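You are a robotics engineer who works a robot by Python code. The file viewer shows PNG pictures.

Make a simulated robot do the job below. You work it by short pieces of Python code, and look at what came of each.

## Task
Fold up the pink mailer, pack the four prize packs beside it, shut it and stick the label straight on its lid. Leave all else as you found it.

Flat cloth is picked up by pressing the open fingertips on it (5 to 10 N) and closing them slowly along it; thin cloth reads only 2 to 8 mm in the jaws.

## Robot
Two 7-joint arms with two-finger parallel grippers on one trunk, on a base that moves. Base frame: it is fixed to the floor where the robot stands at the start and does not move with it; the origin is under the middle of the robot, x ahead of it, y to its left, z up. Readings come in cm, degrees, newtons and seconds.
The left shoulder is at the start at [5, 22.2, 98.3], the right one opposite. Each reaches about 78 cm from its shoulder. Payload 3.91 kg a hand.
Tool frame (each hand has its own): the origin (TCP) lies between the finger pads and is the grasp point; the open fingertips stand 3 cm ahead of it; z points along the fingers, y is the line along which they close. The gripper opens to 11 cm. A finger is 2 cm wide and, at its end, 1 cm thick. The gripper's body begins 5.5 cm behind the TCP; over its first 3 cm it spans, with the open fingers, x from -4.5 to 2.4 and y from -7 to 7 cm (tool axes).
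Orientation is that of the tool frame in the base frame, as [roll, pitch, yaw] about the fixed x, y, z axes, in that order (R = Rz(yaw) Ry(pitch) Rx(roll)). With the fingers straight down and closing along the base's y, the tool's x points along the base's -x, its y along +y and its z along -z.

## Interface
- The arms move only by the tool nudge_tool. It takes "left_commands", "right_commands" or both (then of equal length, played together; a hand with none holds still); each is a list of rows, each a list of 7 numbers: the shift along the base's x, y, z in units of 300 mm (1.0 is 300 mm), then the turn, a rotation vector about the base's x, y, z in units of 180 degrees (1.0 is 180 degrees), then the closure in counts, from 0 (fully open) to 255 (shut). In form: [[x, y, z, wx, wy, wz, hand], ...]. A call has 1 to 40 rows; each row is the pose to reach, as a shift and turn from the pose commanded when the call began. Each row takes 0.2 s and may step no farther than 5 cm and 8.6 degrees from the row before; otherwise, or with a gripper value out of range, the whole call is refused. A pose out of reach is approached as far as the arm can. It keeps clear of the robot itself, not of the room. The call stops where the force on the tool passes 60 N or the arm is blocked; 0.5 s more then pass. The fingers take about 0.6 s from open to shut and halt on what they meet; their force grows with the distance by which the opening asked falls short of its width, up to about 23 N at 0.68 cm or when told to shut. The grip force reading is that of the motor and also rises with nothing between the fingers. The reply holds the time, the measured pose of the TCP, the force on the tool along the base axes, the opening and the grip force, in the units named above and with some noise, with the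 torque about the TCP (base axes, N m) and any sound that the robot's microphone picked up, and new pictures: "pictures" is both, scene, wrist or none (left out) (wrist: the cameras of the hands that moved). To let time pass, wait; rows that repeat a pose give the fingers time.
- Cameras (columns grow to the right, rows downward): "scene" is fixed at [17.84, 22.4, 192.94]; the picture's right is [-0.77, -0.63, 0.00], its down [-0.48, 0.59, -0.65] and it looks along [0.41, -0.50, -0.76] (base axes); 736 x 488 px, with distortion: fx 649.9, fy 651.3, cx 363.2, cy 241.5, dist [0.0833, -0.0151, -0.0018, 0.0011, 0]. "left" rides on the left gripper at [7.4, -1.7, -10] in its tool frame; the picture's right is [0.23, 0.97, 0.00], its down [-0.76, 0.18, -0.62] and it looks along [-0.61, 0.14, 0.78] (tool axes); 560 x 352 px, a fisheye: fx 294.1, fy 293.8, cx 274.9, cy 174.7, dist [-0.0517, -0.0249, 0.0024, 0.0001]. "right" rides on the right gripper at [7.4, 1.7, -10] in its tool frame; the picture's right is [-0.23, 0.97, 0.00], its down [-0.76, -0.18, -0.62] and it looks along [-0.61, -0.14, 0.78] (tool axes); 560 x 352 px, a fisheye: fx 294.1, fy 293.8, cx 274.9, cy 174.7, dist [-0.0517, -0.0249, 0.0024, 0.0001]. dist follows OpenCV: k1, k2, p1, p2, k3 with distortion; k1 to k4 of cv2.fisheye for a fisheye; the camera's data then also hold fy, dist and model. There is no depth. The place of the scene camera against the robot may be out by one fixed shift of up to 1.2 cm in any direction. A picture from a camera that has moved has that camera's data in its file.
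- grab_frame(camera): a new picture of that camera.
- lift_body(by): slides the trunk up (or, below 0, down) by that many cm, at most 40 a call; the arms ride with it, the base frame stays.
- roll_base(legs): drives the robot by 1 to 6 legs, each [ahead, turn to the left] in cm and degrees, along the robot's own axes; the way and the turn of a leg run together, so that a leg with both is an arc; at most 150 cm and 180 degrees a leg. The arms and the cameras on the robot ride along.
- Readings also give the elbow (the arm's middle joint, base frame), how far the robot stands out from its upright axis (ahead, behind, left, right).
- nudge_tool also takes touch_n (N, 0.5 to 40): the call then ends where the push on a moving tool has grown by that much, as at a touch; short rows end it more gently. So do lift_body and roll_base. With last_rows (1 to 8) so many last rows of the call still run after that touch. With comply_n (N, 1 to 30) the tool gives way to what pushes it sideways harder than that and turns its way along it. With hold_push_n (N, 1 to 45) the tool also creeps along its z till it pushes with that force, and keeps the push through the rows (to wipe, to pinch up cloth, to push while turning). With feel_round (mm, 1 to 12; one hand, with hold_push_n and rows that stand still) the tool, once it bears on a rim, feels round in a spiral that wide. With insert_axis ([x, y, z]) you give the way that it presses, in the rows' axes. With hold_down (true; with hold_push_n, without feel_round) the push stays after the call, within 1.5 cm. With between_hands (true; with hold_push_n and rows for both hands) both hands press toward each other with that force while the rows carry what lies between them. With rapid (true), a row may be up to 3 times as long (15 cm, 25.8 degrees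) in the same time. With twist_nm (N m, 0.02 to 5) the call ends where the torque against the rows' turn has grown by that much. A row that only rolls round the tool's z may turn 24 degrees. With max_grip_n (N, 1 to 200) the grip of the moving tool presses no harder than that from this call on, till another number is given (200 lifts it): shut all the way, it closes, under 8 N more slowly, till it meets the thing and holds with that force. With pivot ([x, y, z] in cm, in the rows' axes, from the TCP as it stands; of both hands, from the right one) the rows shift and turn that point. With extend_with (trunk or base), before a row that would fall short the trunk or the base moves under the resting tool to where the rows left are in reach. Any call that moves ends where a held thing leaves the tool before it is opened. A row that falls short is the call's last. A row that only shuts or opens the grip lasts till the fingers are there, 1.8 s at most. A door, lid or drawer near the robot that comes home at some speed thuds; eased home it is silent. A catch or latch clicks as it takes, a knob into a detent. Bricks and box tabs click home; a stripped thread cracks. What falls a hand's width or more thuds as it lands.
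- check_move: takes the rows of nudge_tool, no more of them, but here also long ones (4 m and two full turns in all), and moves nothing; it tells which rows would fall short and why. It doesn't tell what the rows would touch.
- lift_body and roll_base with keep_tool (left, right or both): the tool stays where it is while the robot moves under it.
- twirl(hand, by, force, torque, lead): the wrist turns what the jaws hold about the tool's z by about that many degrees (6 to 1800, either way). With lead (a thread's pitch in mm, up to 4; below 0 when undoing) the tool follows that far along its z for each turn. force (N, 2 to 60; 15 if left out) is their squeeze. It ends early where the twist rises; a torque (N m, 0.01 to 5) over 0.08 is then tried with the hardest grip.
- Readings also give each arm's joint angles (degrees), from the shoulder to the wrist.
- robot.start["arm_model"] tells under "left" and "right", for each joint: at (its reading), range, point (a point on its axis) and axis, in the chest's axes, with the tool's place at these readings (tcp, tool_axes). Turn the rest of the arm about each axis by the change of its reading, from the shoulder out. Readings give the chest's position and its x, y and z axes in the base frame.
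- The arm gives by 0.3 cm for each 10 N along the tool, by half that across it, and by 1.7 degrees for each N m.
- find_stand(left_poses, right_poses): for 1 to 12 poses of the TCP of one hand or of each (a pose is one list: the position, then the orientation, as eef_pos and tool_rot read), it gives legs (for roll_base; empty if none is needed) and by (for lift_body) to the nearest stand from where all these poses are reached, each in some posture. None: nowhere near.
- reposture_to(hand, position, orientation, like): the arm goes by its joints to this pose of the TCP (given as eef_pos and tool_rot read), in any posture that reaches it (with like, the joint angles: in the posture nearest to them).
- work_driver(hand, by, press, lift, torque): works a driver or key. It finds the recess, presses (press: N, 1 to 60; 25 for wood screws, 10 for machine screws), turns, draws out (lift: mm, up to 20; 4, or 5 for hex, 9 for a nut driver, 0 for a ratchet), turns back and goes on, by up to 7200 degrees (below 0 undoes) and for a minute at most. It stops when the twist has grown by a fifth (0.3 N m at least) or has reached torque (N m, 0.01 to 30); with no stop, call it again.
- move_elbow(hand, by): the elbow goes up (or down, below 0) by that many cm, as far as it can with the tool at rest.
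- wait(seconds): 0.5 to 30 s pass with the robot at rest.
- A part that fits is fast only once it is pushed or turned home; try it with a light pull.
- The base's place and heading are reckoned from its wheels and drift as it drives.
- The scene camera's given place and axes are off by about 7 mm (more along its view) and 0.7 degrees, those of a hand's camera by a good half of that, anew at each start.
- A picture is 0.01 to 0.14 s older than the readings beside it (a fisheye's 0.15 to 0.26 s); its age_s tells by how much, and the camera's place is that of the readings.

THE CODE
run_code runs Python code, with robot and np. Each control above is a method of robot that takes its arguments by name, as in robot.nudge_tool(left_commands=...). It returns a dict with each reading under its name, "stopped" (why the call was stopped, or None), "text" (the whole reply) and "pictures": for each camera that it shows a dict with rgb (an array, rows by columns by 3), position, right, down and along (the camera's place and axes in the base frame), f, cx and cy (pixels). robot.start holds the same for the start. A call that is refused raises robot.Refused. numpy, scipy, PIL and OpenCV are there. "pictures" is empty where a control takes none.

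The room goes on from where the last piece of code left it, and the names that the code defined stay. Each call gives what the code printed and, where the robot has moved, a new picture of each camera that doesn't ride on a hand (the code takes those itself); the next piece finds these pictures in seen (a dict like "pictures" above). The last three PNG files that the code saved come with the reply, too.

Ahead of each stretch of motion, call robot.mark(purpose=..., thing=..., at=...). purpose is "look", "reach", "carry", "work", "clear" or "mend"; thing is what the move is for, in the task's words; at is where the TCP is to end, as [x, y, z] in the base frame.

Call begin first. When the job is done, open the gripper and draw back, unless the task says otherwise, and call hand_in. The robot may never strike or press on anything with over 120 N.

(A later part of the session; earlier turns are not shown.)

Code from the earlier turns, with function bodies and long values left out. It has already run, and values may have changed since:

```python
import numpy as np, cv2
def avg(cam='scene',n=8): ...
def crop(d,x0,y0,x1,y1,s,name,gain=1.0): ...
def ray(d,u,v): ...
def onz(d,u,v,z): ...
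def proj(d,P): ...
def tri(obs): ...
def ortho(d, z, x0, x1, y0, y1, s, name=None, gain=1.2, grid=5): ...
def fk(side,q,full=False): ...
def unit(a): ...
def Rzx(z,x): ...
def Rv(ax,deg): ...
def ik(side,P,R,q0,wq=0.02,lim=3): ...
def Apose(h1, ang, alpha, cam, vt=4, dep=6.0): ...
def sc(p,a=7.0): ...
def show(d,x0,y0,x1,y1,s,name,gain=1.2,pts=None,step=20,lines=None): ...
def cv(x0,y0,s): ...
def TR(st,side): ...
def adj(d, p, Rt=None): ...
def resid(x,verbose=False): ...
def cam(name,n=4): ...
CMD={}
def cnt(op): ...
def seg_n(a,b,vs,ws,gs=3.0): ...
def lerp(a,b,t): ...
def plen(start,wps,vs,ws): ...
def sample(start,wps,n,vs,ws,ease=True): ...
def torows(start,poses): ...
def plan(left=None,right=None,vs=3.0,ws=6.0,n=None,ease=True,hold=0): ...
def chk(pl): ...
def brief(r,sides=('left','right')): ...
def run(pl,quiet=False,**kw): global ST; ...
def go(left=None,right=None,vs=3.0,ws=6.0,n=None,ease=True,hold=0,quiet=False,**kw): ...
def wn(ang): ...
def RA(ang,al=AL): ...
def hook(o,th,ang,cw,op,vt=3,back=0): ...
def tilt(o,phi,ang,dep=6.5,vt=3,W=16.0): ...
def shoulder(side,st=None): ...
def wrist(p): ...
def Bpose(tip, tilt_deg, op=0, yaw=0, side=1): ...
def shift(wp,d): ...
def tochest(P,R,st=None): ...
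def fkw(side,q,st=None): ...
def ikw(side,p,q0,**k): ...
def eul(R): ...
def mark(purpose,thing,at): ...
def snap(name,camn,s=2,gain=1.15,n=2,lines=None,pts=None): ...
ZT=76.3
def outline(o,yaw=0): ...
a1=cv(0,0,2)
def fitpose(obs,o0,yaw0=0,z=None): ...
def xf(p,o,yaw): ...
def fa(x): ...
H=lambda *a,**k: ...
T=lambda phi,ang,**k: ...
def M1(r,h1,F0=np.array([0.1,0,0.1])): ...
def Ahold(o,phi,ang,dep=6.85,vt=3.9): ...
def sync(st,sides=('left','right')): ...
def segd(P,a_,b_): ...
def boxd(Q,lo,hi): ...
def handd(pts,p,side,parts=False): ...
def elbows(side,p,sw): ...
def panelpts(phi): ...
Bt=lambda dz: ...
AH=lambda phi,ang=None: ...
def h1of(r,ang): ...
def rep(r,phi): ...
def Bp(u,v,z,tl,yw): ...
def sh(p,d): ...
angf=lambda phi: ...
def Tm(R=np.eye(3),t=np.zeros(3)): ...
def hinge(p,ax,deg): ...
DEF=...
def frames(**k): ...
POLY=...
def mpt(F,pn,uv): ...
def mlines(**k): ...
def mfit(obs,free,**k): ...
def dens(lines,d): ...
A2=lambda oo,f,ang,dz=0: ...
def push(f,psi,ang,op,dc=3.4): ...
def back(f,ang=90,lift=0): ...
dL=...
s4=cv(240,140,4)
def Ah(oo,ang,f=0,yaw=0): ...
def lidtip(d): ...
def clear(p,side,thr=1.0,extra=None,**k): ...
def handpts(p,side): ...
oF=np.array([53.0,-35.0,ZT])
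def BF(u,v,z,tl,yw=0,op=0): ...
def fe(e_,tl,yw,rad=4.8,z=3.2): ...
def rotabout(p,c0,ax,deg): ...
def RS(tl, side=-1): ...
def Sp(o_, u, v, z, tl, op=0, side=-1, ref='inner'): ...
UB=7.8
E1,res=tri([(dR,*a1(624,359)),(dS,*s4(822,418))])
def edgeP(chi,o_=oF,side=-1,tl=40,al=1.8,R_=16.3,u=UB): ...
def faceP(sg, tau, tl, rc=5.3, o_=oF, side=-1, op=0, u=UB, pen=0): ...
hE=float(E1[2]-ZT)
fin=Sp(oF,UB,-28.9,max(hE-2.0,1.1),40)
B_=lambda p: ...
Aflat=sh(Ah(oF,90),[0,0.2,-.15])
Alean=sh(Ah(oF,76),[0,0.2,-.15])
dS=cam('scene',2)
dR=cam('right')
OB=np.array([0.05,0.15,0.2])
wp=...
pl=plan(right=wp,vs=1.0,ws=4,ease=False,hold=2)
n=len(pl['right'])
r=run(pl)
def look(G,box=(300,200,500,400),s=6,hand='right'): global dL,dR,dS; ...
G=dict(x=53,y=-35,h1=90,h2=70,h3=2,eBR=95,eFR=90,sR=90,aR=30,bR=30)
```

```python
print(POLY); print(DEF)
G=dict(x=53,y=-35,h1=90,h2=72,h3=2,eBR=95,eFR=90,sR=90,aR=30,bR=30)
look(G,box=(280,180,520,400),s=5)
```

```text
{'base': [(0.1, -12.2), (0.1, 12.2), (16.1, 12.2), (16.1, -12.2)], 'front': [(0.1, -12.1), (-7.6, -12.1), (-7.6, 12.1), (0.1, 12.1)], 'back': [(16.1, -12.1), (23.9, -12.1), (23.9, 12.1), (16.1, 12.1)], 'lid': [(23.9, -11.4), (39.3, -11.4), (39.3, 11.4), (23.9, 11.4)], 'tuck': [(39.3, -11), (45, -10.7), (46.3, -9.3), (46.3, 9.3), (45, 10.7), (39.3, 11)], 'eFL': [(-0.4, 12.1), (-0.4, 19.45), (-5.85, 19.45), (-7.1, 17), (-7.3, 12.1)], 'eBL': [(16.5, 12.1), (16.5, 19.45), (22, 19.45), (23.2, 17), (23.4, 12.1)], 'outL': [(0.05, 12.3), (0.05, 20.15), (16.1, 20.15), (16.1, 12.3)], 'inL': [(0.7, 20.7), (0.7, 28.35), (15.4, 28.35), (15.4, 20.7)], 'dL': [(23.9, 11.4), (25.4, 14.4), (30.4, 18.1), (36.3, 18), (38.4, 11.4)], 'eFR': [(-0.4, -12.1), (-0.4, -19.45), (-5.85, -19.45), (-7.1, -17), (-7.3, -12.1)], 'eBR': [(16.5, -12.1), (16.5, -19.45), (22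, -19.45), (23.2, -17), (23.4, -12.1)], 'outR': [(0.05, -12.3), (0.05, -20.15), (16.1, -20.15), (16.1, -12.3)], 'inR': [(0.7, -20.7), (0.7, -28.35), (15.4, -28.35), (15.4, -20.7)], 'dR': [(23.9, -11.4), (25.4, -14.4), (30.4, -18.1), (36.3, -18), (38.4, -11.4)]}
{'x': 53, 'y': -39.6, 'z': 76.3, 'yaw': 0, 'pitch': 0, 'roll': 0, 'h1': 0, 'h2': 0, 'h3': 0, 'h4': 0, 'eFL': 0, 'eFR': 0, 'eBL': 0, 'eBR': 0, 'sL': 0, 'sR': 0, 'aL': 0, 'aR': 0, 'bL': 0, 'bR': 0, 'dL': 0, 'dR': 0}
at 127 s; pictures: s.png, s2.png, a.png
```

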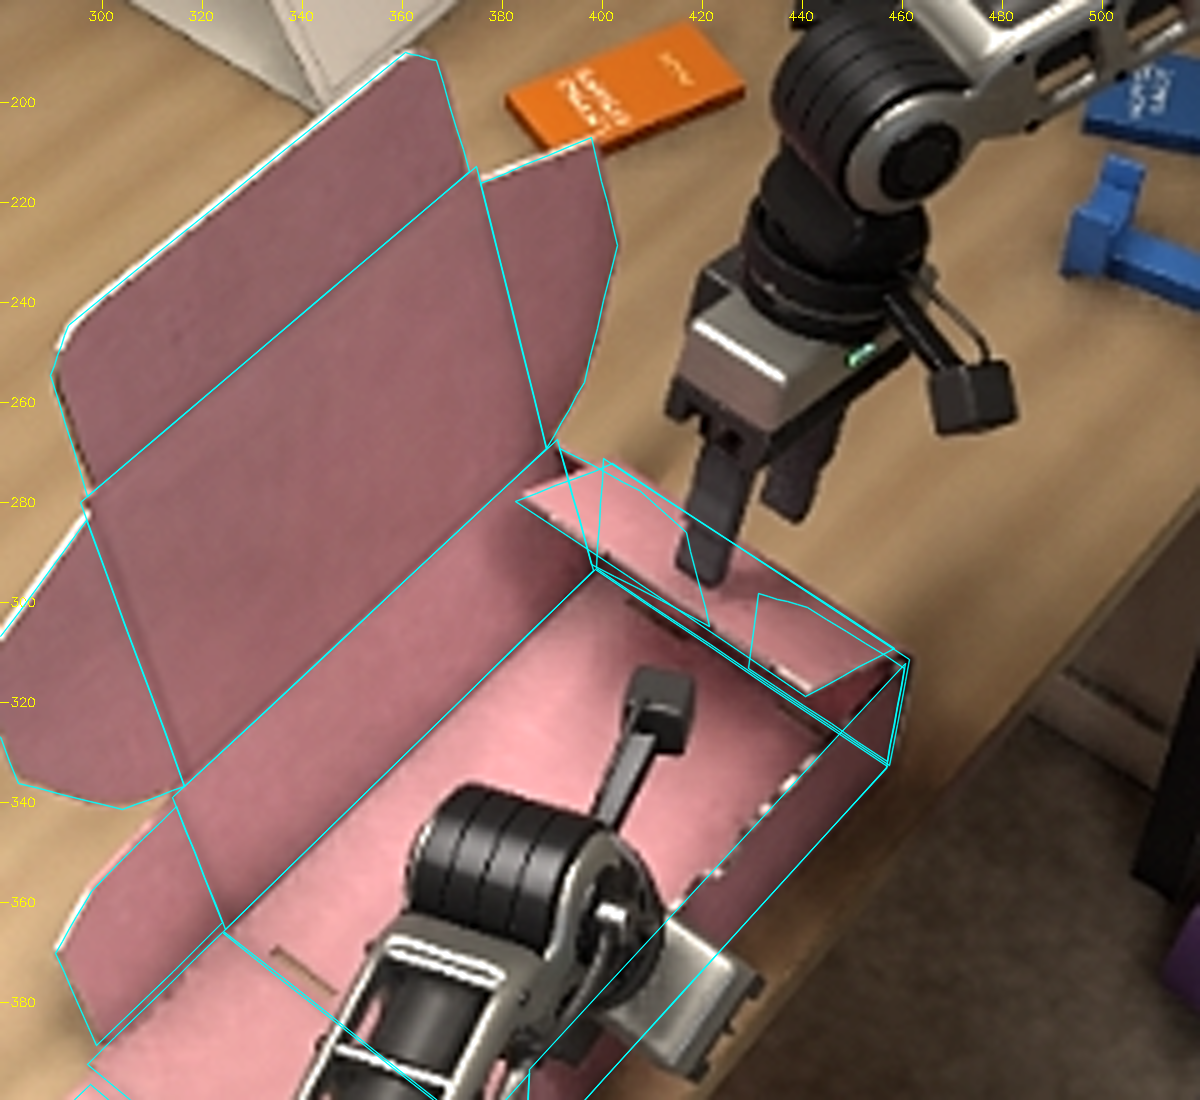

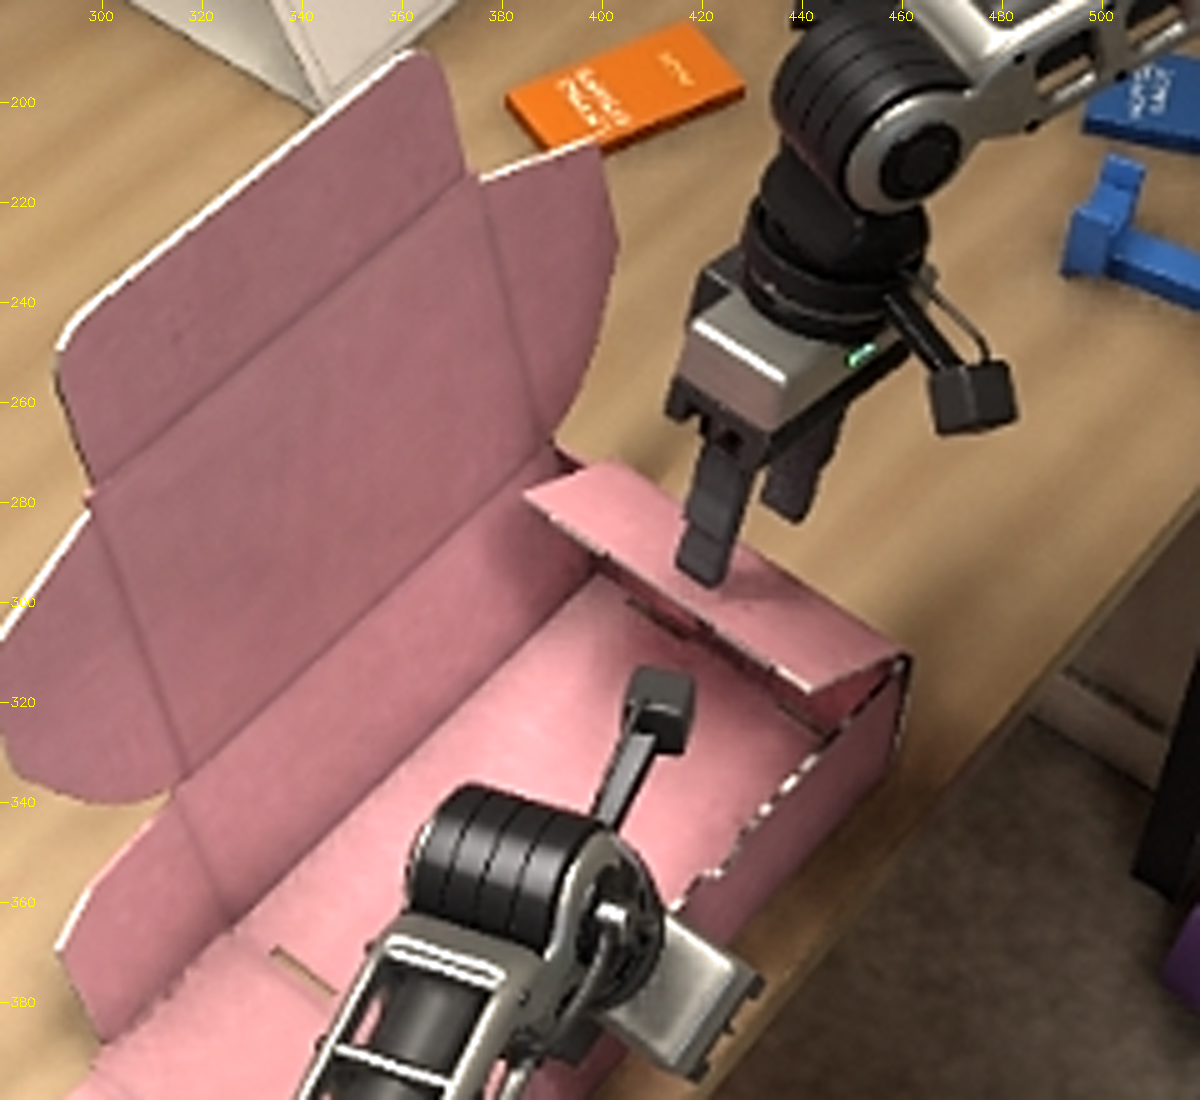

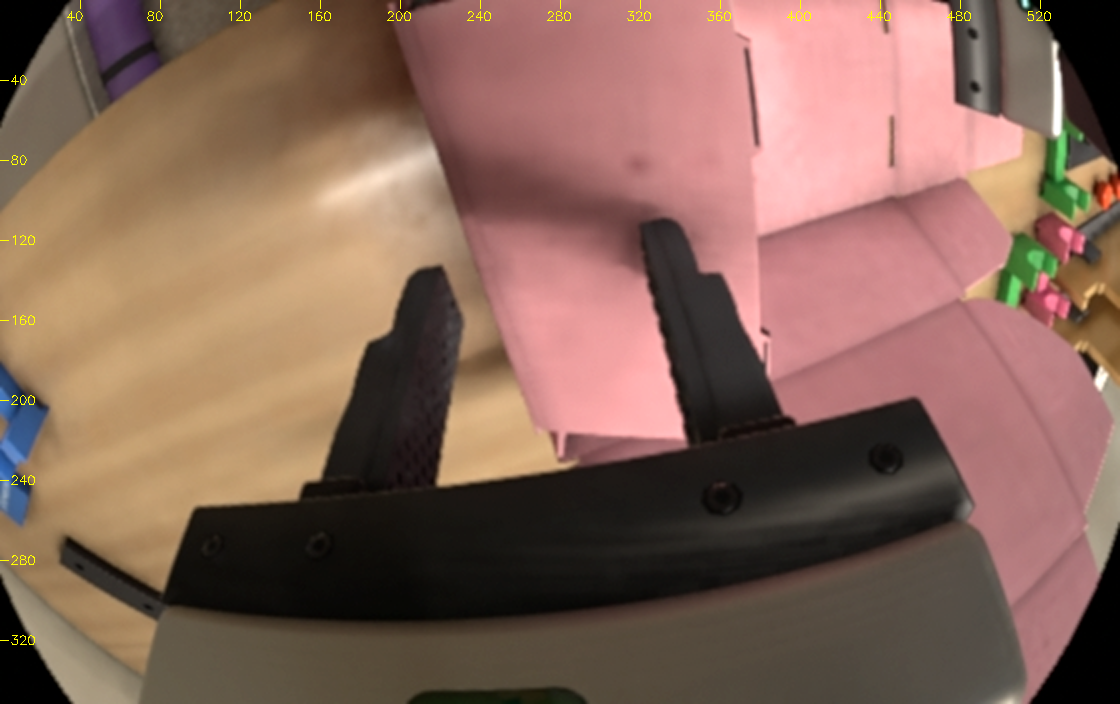

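```python
def rollP(tau,tl,rc=5.3,o_=oF,side=-1,u=UB,pen=0,vo=-12.55,sg=90):
    p=faceP(sg,tau,tl,rc,o_,side,0,u,pen)
    tipv=(p[0]+3*p[1][:,2]-o_)[1]*(-side)
    op=(tipv-vo)/np.cos(np.radians(tl))
    return faceP(sg,tau,tl,rc,o_,side,max(op,0),u,pen)
for tau,tl in[(70,13),(80,14),(90,15),(100,15),(120,12),(140,8),(160,3),(178,0)]:
    p=rollP(tau,tl);s=p[1][:,1]*np.sign(p[1][1,1])
    ot=p[0]+3*p[1][:,2]-s*p[2]/2-oF
    print(tau,(p[0]-oF).round(2),round(p[2],2),'outer tip',ot.round(2),'A-B',round(handd(handpts(CMD['left'],'left'),p,'right'),1),round(handd(handpts(p,'right'),CMD['left'],'left'),1),clear(p,'right',1.0,**{**G,'h2':90,'eBR':90,'aR':tau/2,'bR':tau/2}))
print(OB, CMD['right'][0]-oF)
```

```text
70 [  7.8  -10.99  12.29] 4.59 outer tip [  7.8  -12.55   8.85] A-B 7.2 6.6 ['f1-inR:0.1', 'f-1-inR:0.8']
80 [  7.8  -10.4   11.38] 5.92 outer tip [  7.8  -12.55   7.76] A-B 6.8 6.1 ['f-1-outR:0.3', 'f1-inR:0.0', 'f-1-inR:0.7']
90 [  7.8  -10.38  10.35] 6.1 outer tip [  7.8  -12.55   6.66] A-B 7.1 6.2 ['f-1-eFR:0.6', 'f-1-eBR:0.9', 'f-1-outR:0.3', 'f1-inR:0.1']
100 [  7.8  -10.39   9.39] 6.07 outer tip [  7.8  -12.55   5.71] A-B 7.3 6.4 ['f-1-eFR:0.5', 'f-1-eBR:0.5', 'f-1-outR:0.3', 'f1-inR:0.2']
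120 [  7.8  -10.51   7.82] 5.46 outer tip [  7.8  -12.55   4.32] A-B 7.4 6.5 ['f-1-eFR:0.5', 'f-1-eBR:0.5', 'f-1-outR:0.4', 'f1-inR:0.2']
140 [  7.8  -10.85   6.6 ] 4.27 outer tip [  7.8  -12.55   3.33] A-B 7.3 6.5 ['f-1-eFR:0.5', 'f-1-eBR:0.5', 'f-1-outR:0.3', 'f1-inR:0.2']
160 [  7.8  -11.36   5.8 ] 2.69 outer tip [  7.8  -12.55   2.73] A-B 7.2 6.2 ['f-1-eFR:0.5', 'f-1-eBR:0.5', 'f-1-outR:0.3', 'f1-inR:0.2']
178 [  7.8  -12.01   5.43] 1.07 outer tip [  7.8  -12.55   2.43] A-B 7.5 6.4 ['f1-eFR:0.6', 'f-1-eFR:0.4', 'f1-eBR:0.6', 'f-1-eBR:0.4', 'f1-outR:0.8', 'f-1-outR:0.2', 'f1-inR:0.1', 'f-1-inR:0.8']
[0.05 0.15 0.2 ] [  7.85       -11.49021375  13.29333903]
at 127 s; pictures: none, as the robot has not moved
```

```python
wp=[B_(rollP(70,13,vo=-13.1)),B_(rollP(80,14,vo=-13.0)),B_(rollP(90,15,vo=-12.75)),B_(rollP(100,15))]
mark('work','right inner wall of the pink mailer',wp[-1][0])
r=go(right=wp,vs=0.7,ease=False,touch_n=10)
G.update(aR=50,bR=50,h2=80)
look(G,box=(280,180,520,400),s=5)
```

```text
t 128.6 stopped: stopped in row 4 (right hand): the force on the tool changed by as much as was asked; the commanded pose now lies on the row's line, as far along as the tool got
  left pos [53.02, -30.7, 80.92] rot [179.1, -27.8, -89.5] F [0.1, 2.0, -0.3] T [0.15, -0.17, 0.03] open 0.29 grip 23.1 
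     q [64.6, 45.7, -81.5, 121.9, -100.9, 64.3, -18.2] elbow [43.06, 5.54, 97.63]
  right pos [60.7, -46.08, 88.27] rot [166.1, 0.5, -179.9] F [0.5, -1.7, 1.7] T [0.02, -0.02, 0.04] open 6.33 grip 0.0 
     q [109.2, 37.6, -114.6, 109.3, 106.0, -60.5, 66.0] elbow [48.41, -75.92, 114.6]
  >> right joints allow a turn about the tool's z of: [120.0, -240.0]
  >> stopped in row 4 (right hand): the force on the tool changed by as much as was asked; the commanded pose now lies on the row's line, as far along as the tool got
  err right [ 0.01 -0.04  0.06] [ 0.  -0.   0.1]
at 129 s; pictures: scene, s.png, s2.png, a.png
```

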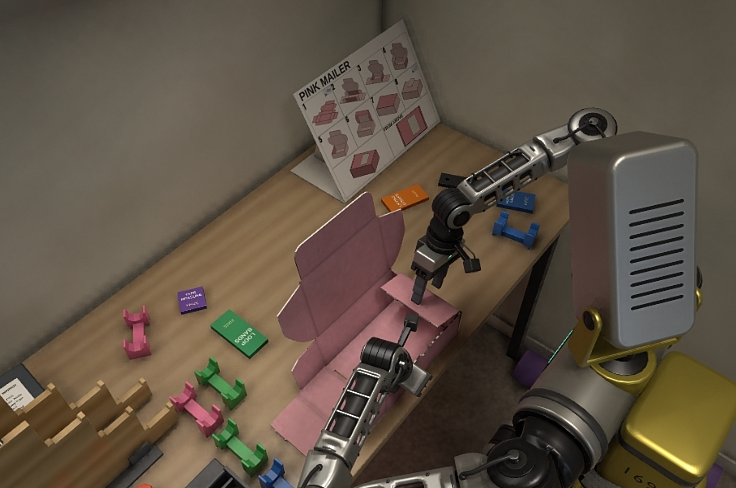

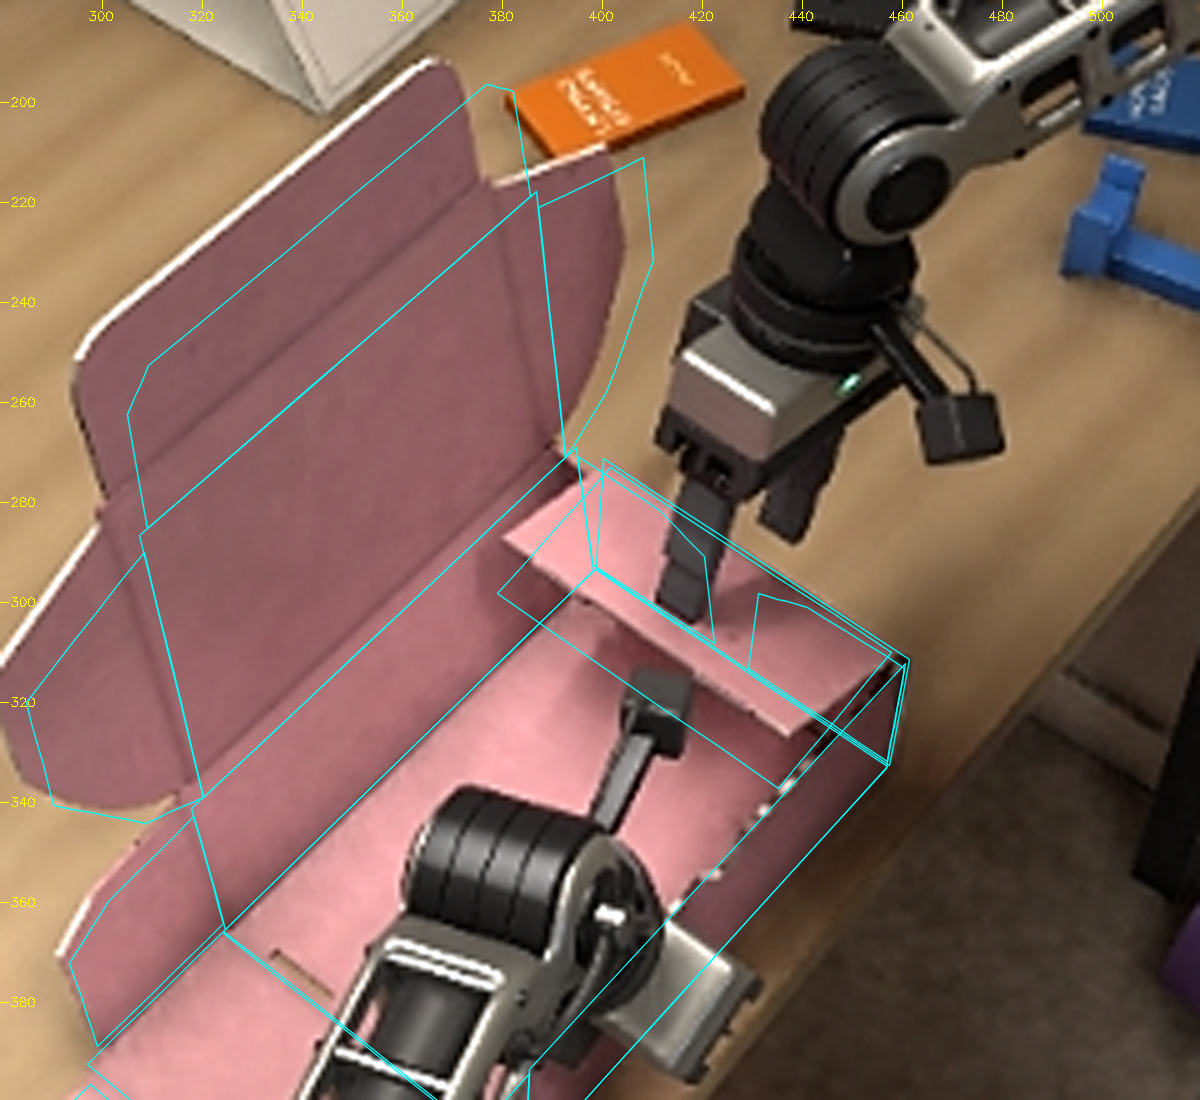

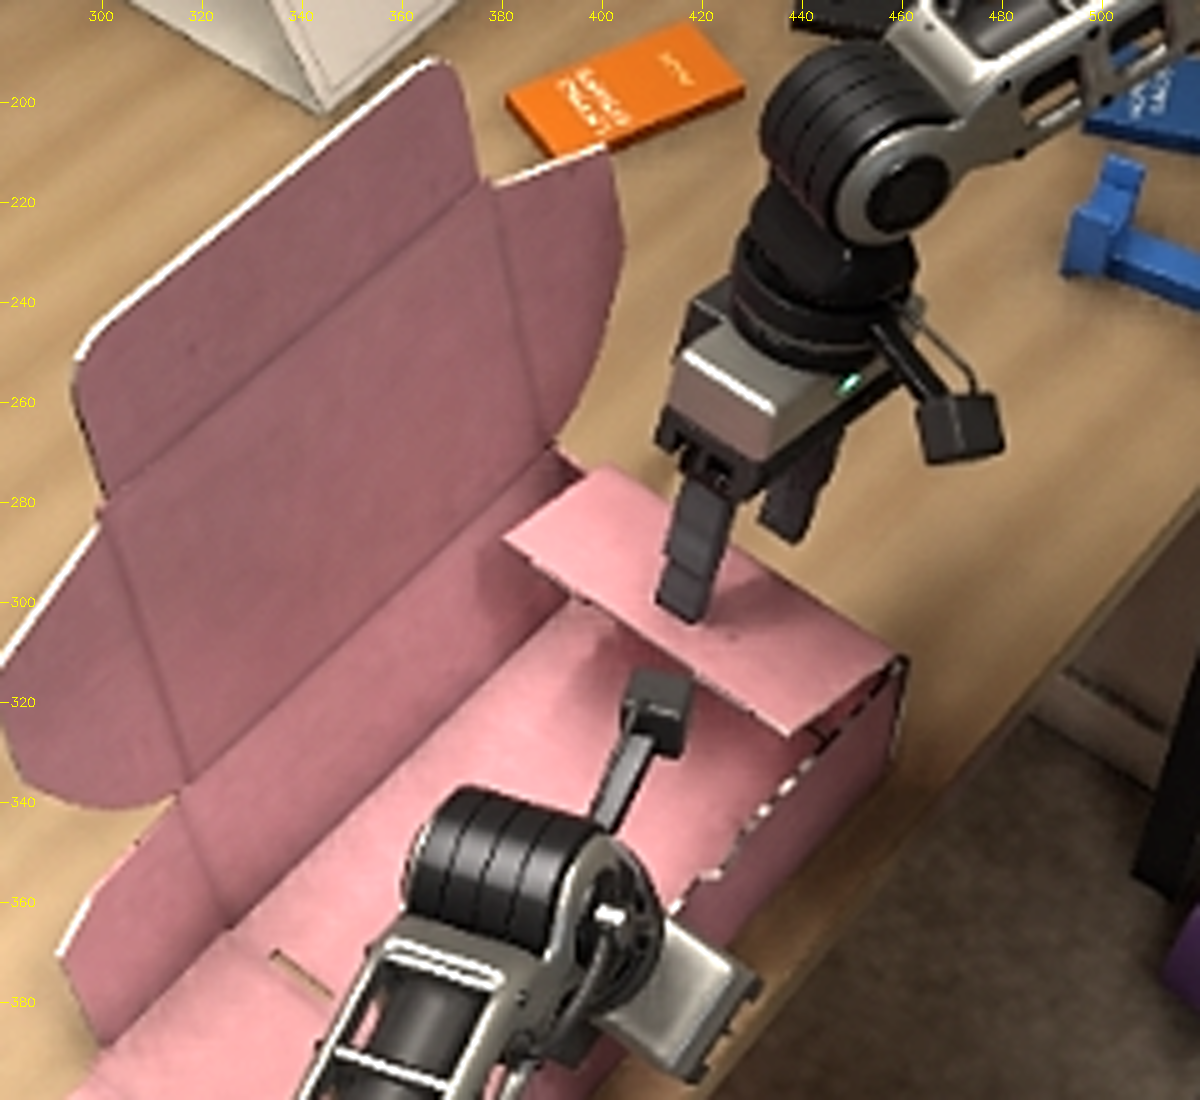

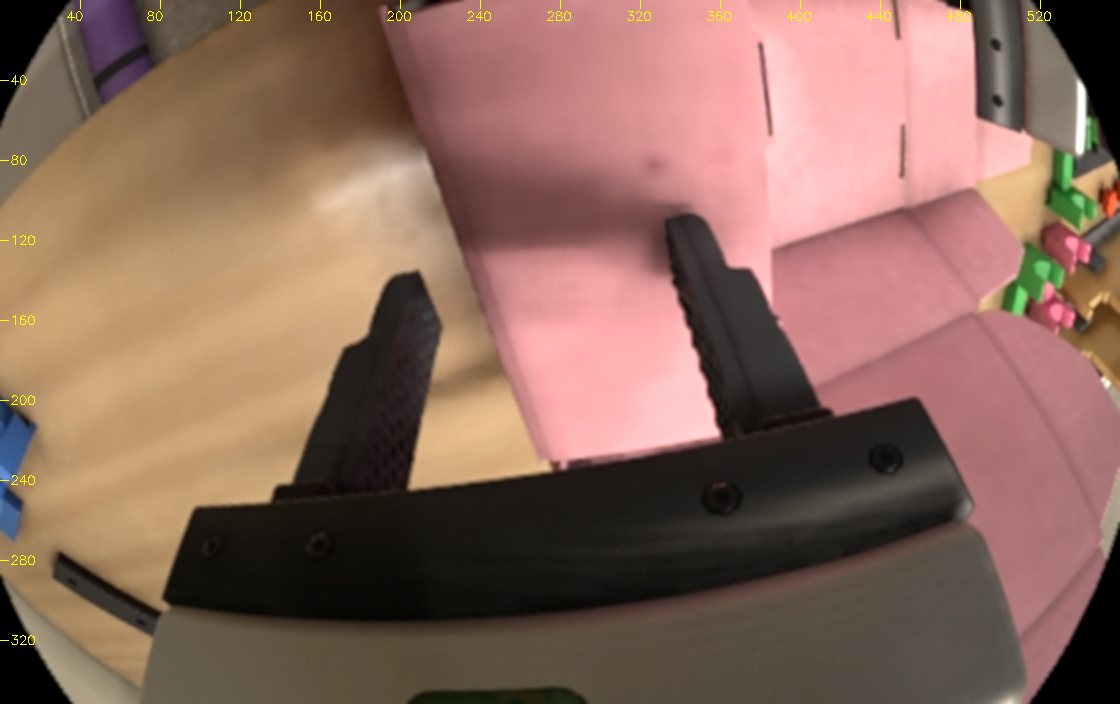

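```python
c=cv(280,180,5)
obs=[(dS,'inR',(15.4,-28.35),c(503,538)),(dS,'inR',(0.7,-28.35),c(788,736)),(dS,'outR',(0.05,-20.15),c(905,658)),(dS,'dR',(36.3,-18),c(605,146)),(dS,'dR',(38.4,-11.4),c(494,184)),(dS,'back',(23.9,-12.1),c(553,441)),(dS,'back',(23.9,12.1),c(176,793))]
G2=mfit(obs,['h2','h3','sR','aR'],**{**G,'bR':38})
show(cam('scene',8),360,250,470,350,10,'s.png',1.7,lines=dens(mlines(**G2),dS))
show(cam('scene',8),360,250,470,350,10,'s2.png',2.0)
snap('a.png','left');print(r['text'])
```

```text
{'h2': 71.9, 'h3': 5.4, 'sR': 90.7, 'aR': 35.1} res [-0.3, 0.2, 0.1, -0.3, 0.6, 0.4, -0.3, -0.9, 0.2, 1.0, 0.6, -0.5, -0.8, 0.8]
t: 128.6
left_eef_pos: [53.02, -30.7, 80.92]
left_tool_rot: [179.1, -27.8, -89.5]
left_wrist_force: [0.1, 2.0, -0.3]
left_ft_torque: [0.15, -0.17, 0.03]
left_opening: 0.29
left_gripper_force: 23.1
left_joint angles: [64.6, 45.7, -81.5, 121.9, -100.9, 64.3, -18.2]
left_elbow: [43.06, 5.54, 97.63]
right_eef_pos: [60.7, -46.08, 88.27]
right_tool_rot: [166.1, 0.5, -179.9]
right_wrist_force: [0.5, -1.7, 1.7]
right_ft_torque: [0.02, -0.02, 0.04]
right_opening: 6.33
right_gripper_force: 0.0
right_joint angles: [109.2, 37.6, -114.6, 109.3, 106.0, -60.5, 66.0]
right_elbow: [48.41, -75.92, 114.6]
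right joints allow a turn about the tool's z of: [120.0, -240.0]
trunk travel left (down, up): [-31.3, 16.9]
robot x, y, heading: [19.01, -37.53, 1.3]
stands out: [46.0, 29.3, 48.4, 45.7]
chest position: [19.0, -37.5, 107.12]
chest axes: [[0.9998, 0.0217, 0.0002], [-0.0217, 0.9998, 0.0001], [-0.0002, -0.0001, 1.0]]
stopped in row 4 (right hand): the force on the tool changed by as much as was asked; the commanded pose now lies on the row's line, as far along as the tool got
at 129 s; pictures: s.png, s2.png, a.png
```

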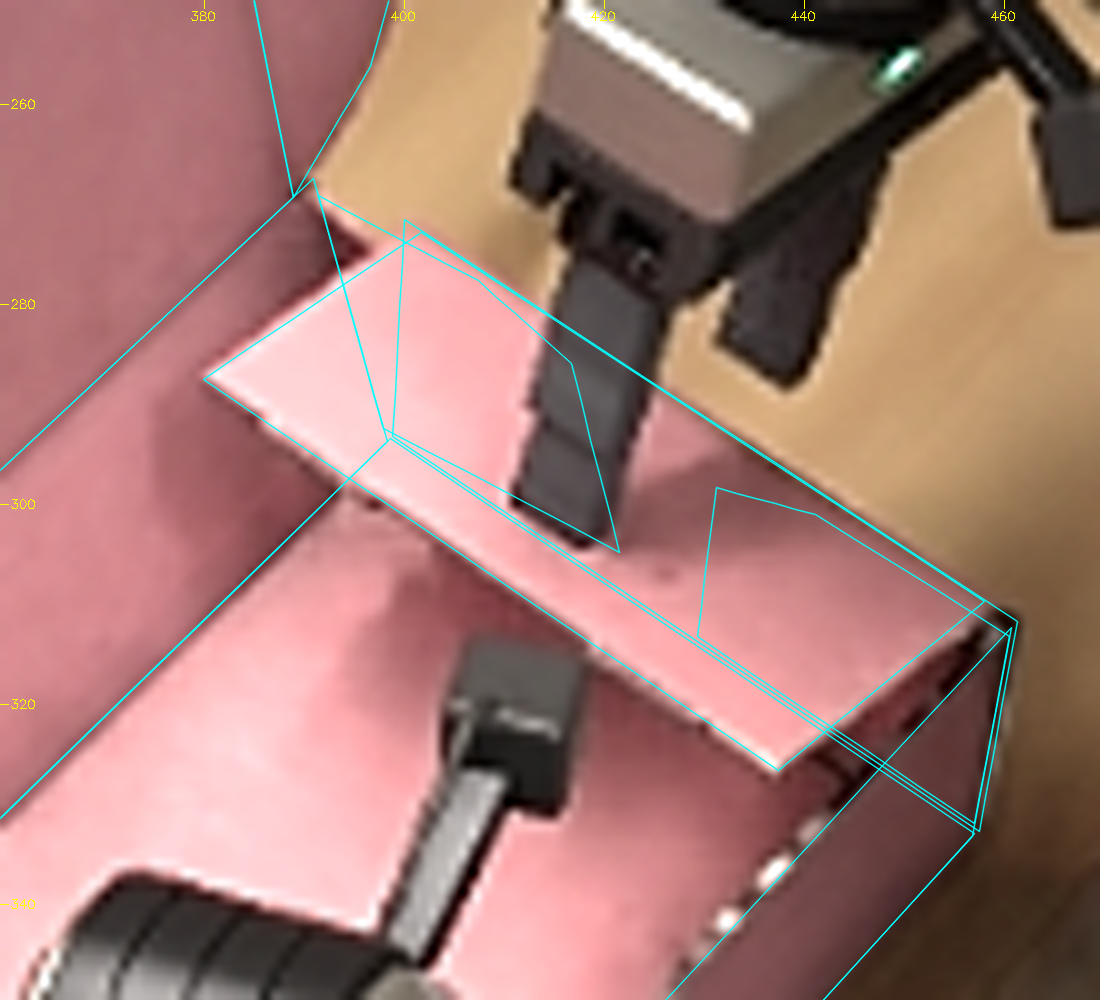

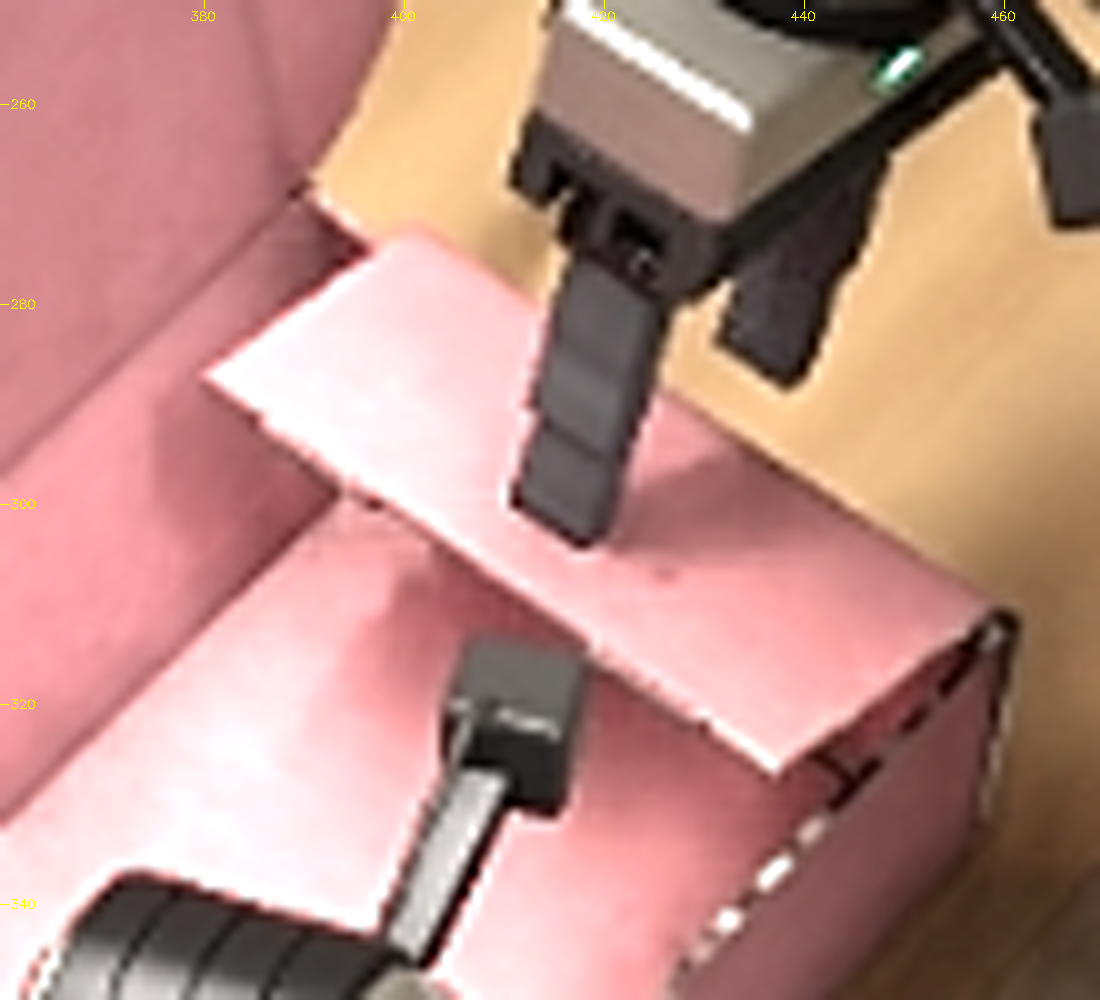

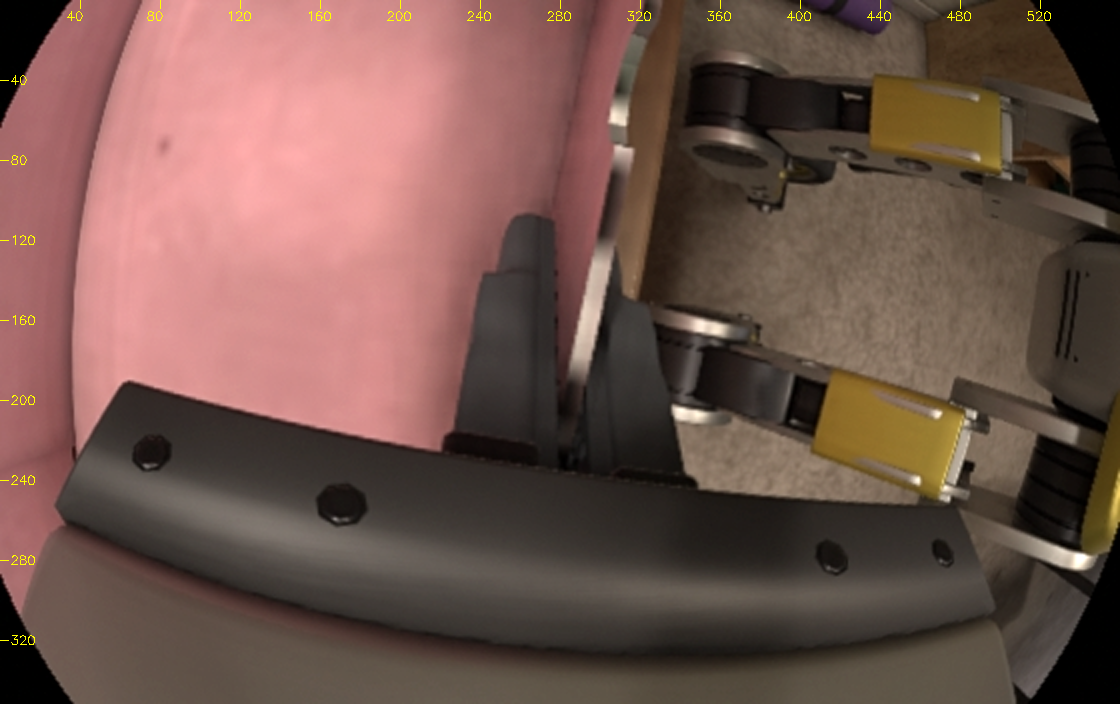

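```python
G=dict(x=53,y=-35,h1=90,h2=72,h3=5.4,eBR=108,eFR=90,sR=90.5,aR=35,bR=38)
def LA(tip,lean,op,pitch=90):
    w,n=wn(pitch);R=RA(pitch,lean);return (oF+np.array(tip,float)-3*R[:,2],R,op)
p0=CMD['left']
rel=[(p0[0],p0[1],1.2),(p0[0]+[-.5,0,0],p0[1],3.6)]
up=[(p0[0]+[-.9,1.0,4],p0[1],5),LA([0,6,10.5],33,6),LA([8,16,15.5],42,6),LA([17,21.5,18.5],45,6),LA([19.6,19,18.2],45,6),LA([19.6,14,15.8],45,6)]
pull=[LA([17.3,14,15.8],45,6),LA([14.5,14,16.2],45,6),LA([12.0,14,16.2],45,6)]
for p in sample(p0,rel+up,22,3,6,False):
    print((p[0]-oF).round(1),round(p[2],1),clear(p,'left',1.0,**{**G,'h1':80}),round(handd(handpts(p,'left'),CMD['right'],'right'),1))
print(clear(pull[-1],'left',1.5,**{**G,'h2':86,'h3':14}),clear(CMD['right'],'right',2.5,**{**G,'h2':86,'h3':14}))
chk({'left':rel+up+pull});
```

```text
[-0.1  4.4  4.4] 2.1 ['body-front:-0.3', 'f1-front:-0.1', 'body-eFL:0.9'] 7.4
[-0.5  4.6  5. ] 3.8 ['body-front:0.3'] 7.7
[-0.7  5.1  7.1] 4.6 [] 8.7
[-0.7  5.7  9.1] 5.2 [] 9.9
[-0.4  6.7 11. ] 5.6 [] 11.5
[-0.   7.6 12.9] 6.0 [] 13.2
[ 1.1  9.1 13.7] 6.0 [] 14.6
[ 2.4 10.7 14.4] 6.0 [] 15.7
[ 3.6 12.3 15.1] 6.0 [] 16.8
[ 4.8 13.9 15.9] 6.0 [] 18.1
[ 6.1 15.5 16.6] 6.0 [] 19.4
[ 7.3 17.1 17.3] 6.0 [] 20.8
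[ 8.7 18.5 18. ] 6.0 [] 22.1
[10.5 19.6 18.5] 6.0 [] 23.1
[12.2 20.7 19.1] 6.0 [] 24.1
[14.  21.7 19.7] 6.0 [] 25.2
[15.7 22.8 20.2] 6.0 [] 26.3
[17.4 23.2 20.6] 6.0 [] 26.6
[19.  21.7 20.4] 6.0 [] 25.2
[19.6 20.  19.8] 6.0 [] 23.6
[19.6 18.1 18.8] 6.0 [] 21.7
[19.6 16.1 17.9] 6 [] 19.9
['f-1-dL:-0.1'] ['body-lid:1.9', 'body-tuck:1.8', 'f-1-eFR:2.1', 'f-1-outR:1.1', 'f1-inR:0.0', 'f-1-inR:1.4', 'body-dR:2.0']
every row is in reach
at 129 s; pictures: scene
```

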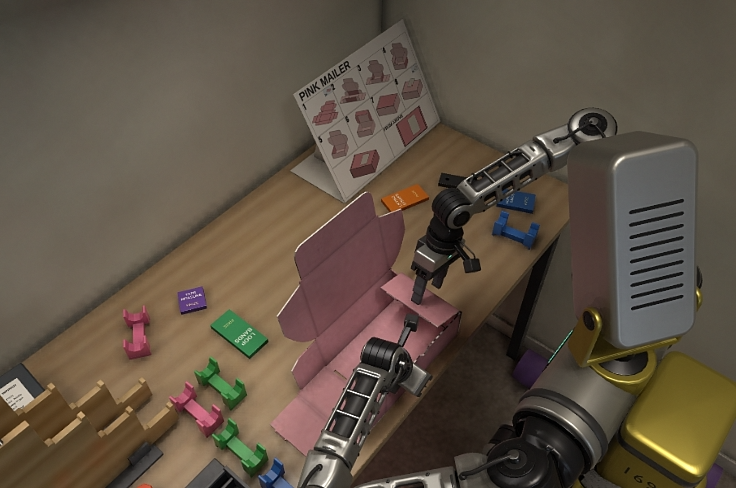

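```python
mark('clear','front wall of the pink mailer',up[1][0])
rows=[(p0[0],p0[1],o) for o in(0.8,1.3)]+[(p0[0]+[-.15*k,0,0.1*k],p0[1],1.3+.6*k) for k in range(1,5)]
rows+=sample(rows[-1],up[:2],4,3,6,False)
r=run({'left':rows})
look({**G,'h1':80},box=(280,180,520,400),s=5)
```

```text
t 131.3 stopped: None
  left pos [52.97, -27.55, 89.73] rot [-179.7, -32.9, -90.0] F [-0.3, 1.1, 0.4] T [-0.05, 0.03, 0.02] open 6.01 grip 0.1 
     q [70.6, 55.1, -71.3, 127.9, -85.4, 67.9, -22.1] elbow [40.64, 8.75, 101.94]
  right pos [60.74, -46.07, 88.28] rot [166.0, 0.5, 180.0] F [0.1, -0.6, 2.4] T [0.11, -0.03, -0.04] open 6.33 grip 1.0 
     q [109.2, 37.6, -114.5, 109.2, 106.0, -60.4, 66.0] elbow [48.41, -75.92, 114.6]
  >> left joints allow a turn about the tool's z of: [150.0, -190.0]
  err left [-0.03 -0.18  0.41] [ 0.1 -0.3  0.2]
at 131 s; pictures: scene, s.png, s2.png, a.png
```

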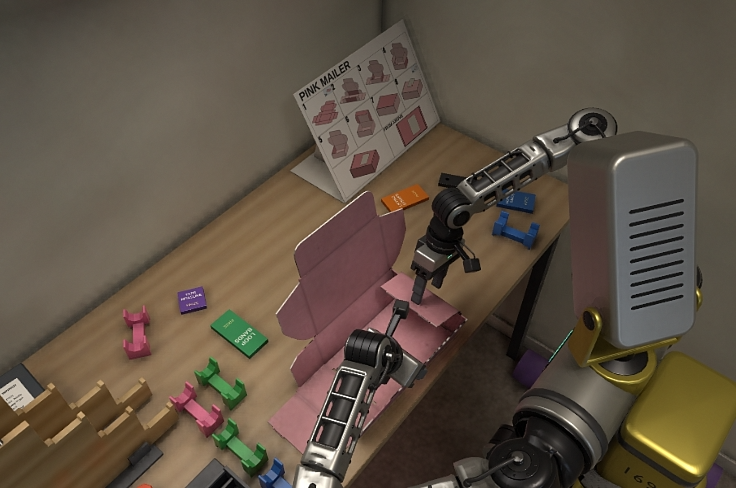

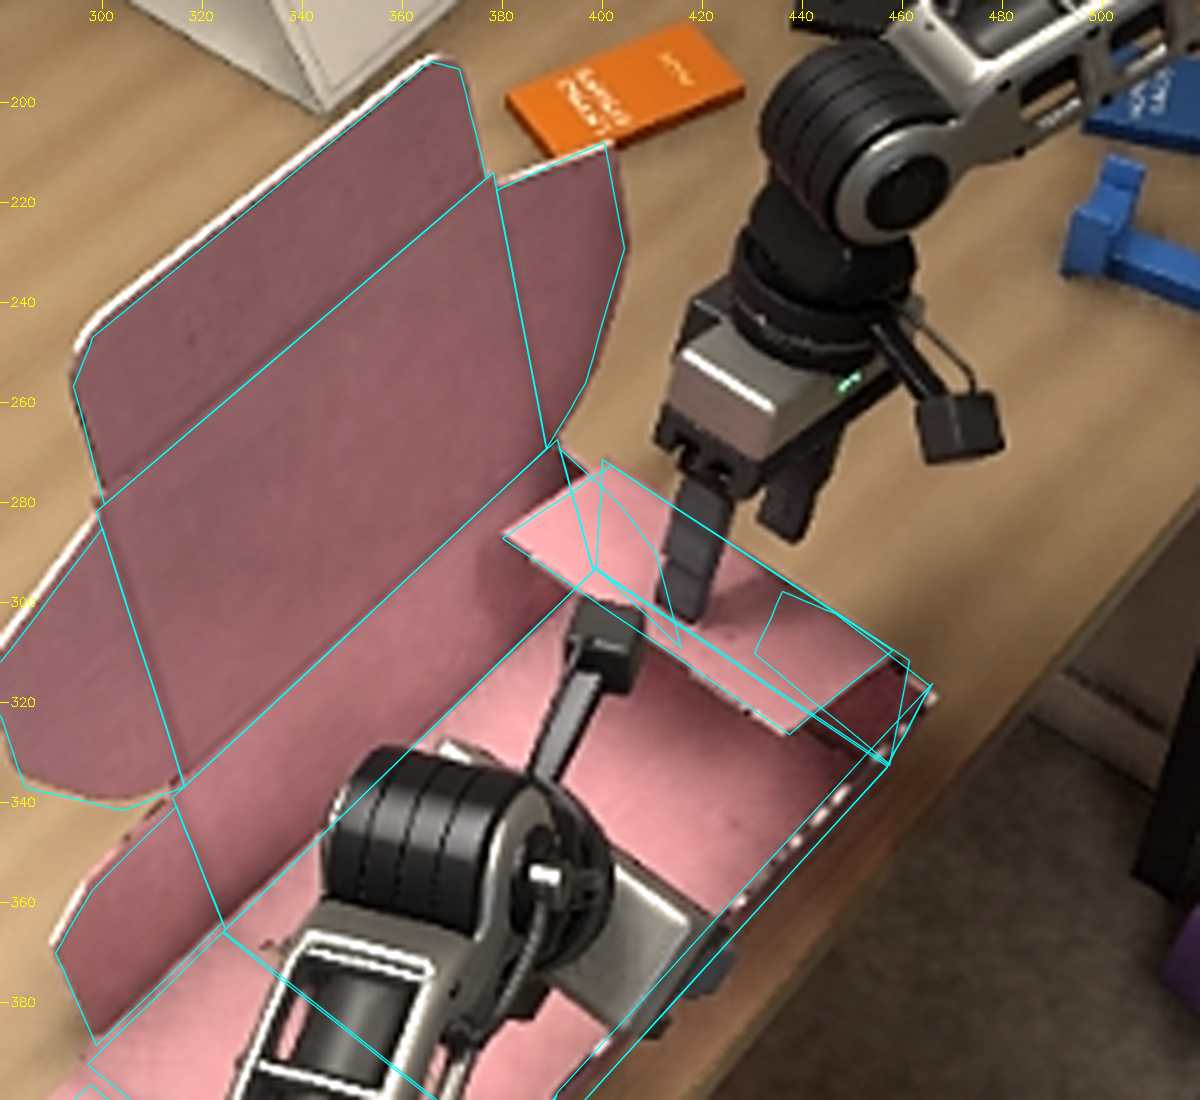

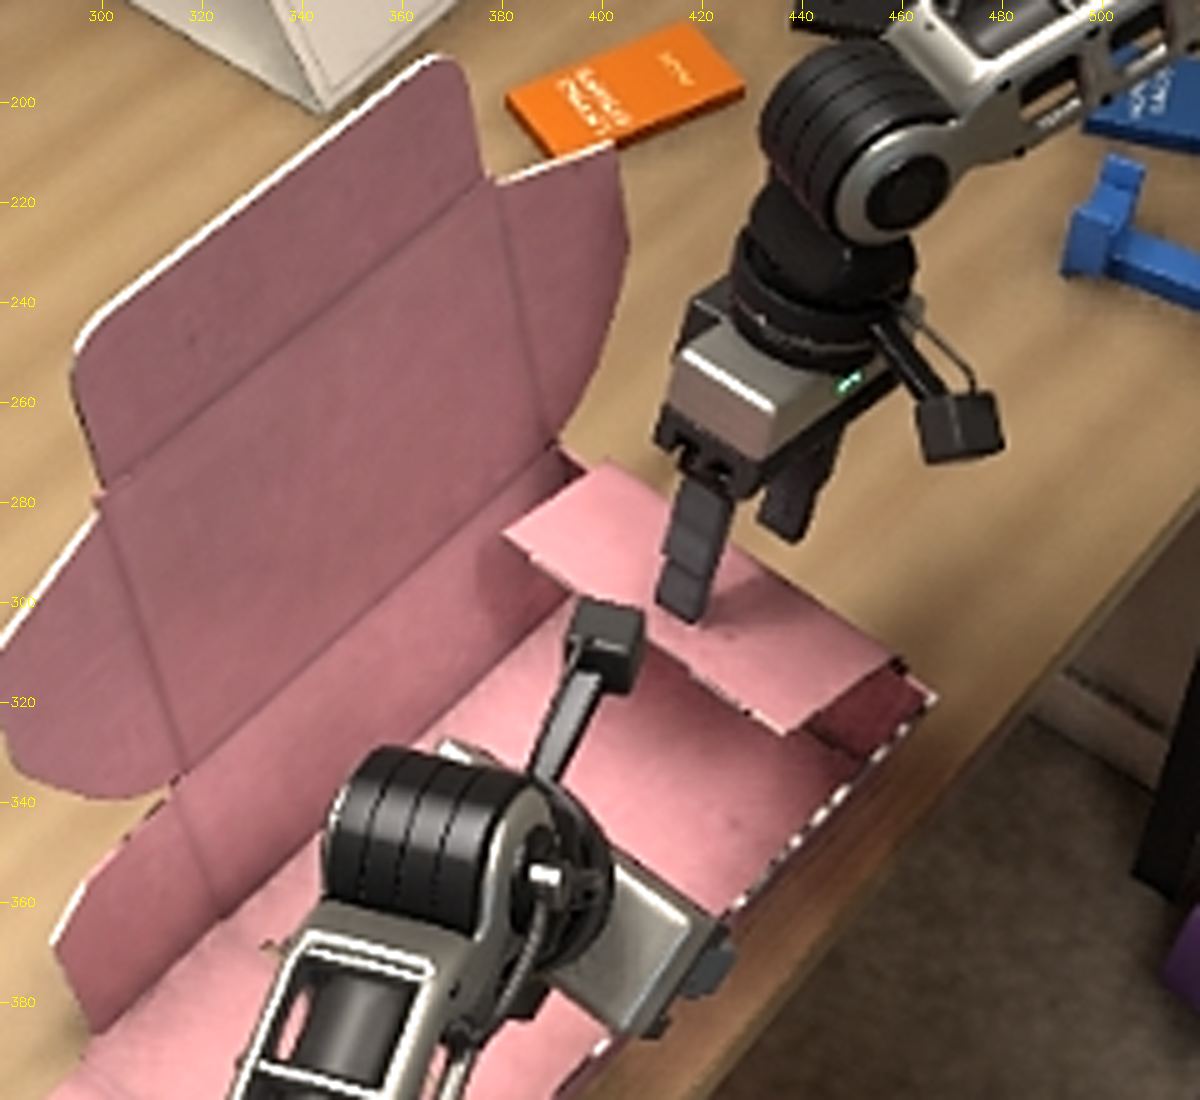

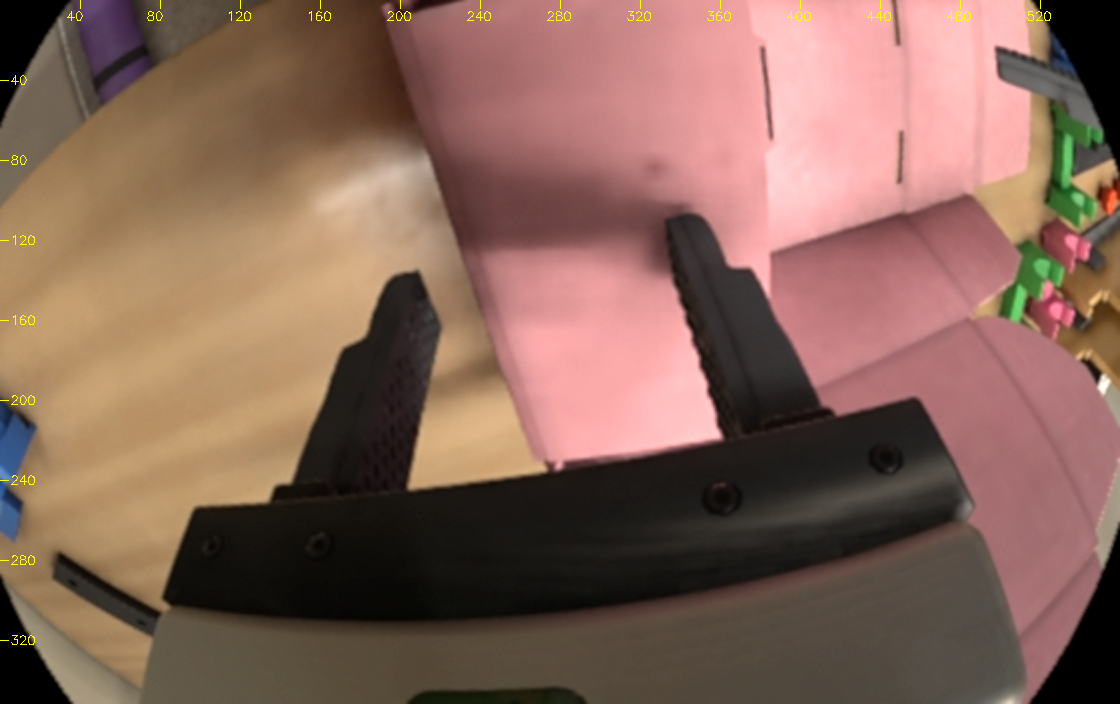

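```python
mark('reach','lid of the pink mailer',up[-1][0])
r=go(left=up[2:],vs=3.0,quiet=True)
mark('work','back wall of the pink mailer',pull[-1][0])
r=go(left=pull,vs=1.2)
G.update(h1=77,h2=86,h3=14)
look(G,box=(280,180,520,400),s=5)
```

```text
t 135.8 stopped: None
  left pos [65.12, -19.06, 94.74] rot [-179.6, -44.6, -90.1] F [1.0, 0.0, 0.4] T [0.0, -0.01, 0.04] open 6.0 grip 0.3 
     q [73.4, 55.7, -64.5, 95.1, -62.3, 75.7, -55.5] elbow [40.75, 8.92, 102.28]
  right pos [60.73, -46.07, 88.29] rot [166.0, 0.5, -179.9] F [-0.2, 0.1, 1.8] T [0.06, 0.05, -0.02] open 6.35 grip 0.2 
     q [109.5, 37.6, -114.3, 109.2, 106.3, -60.8, 65.9] elbow [48.55, -75.49, 114.14]
  >> left joints allow a turn about the tool's z of: [120.0, -240.0]
  err left [ 0.12 -0.18  0.12] [ 0.4 -0.3  0.2]
at 136 s; pictures: scene, s.png, s2.png, a.png
```

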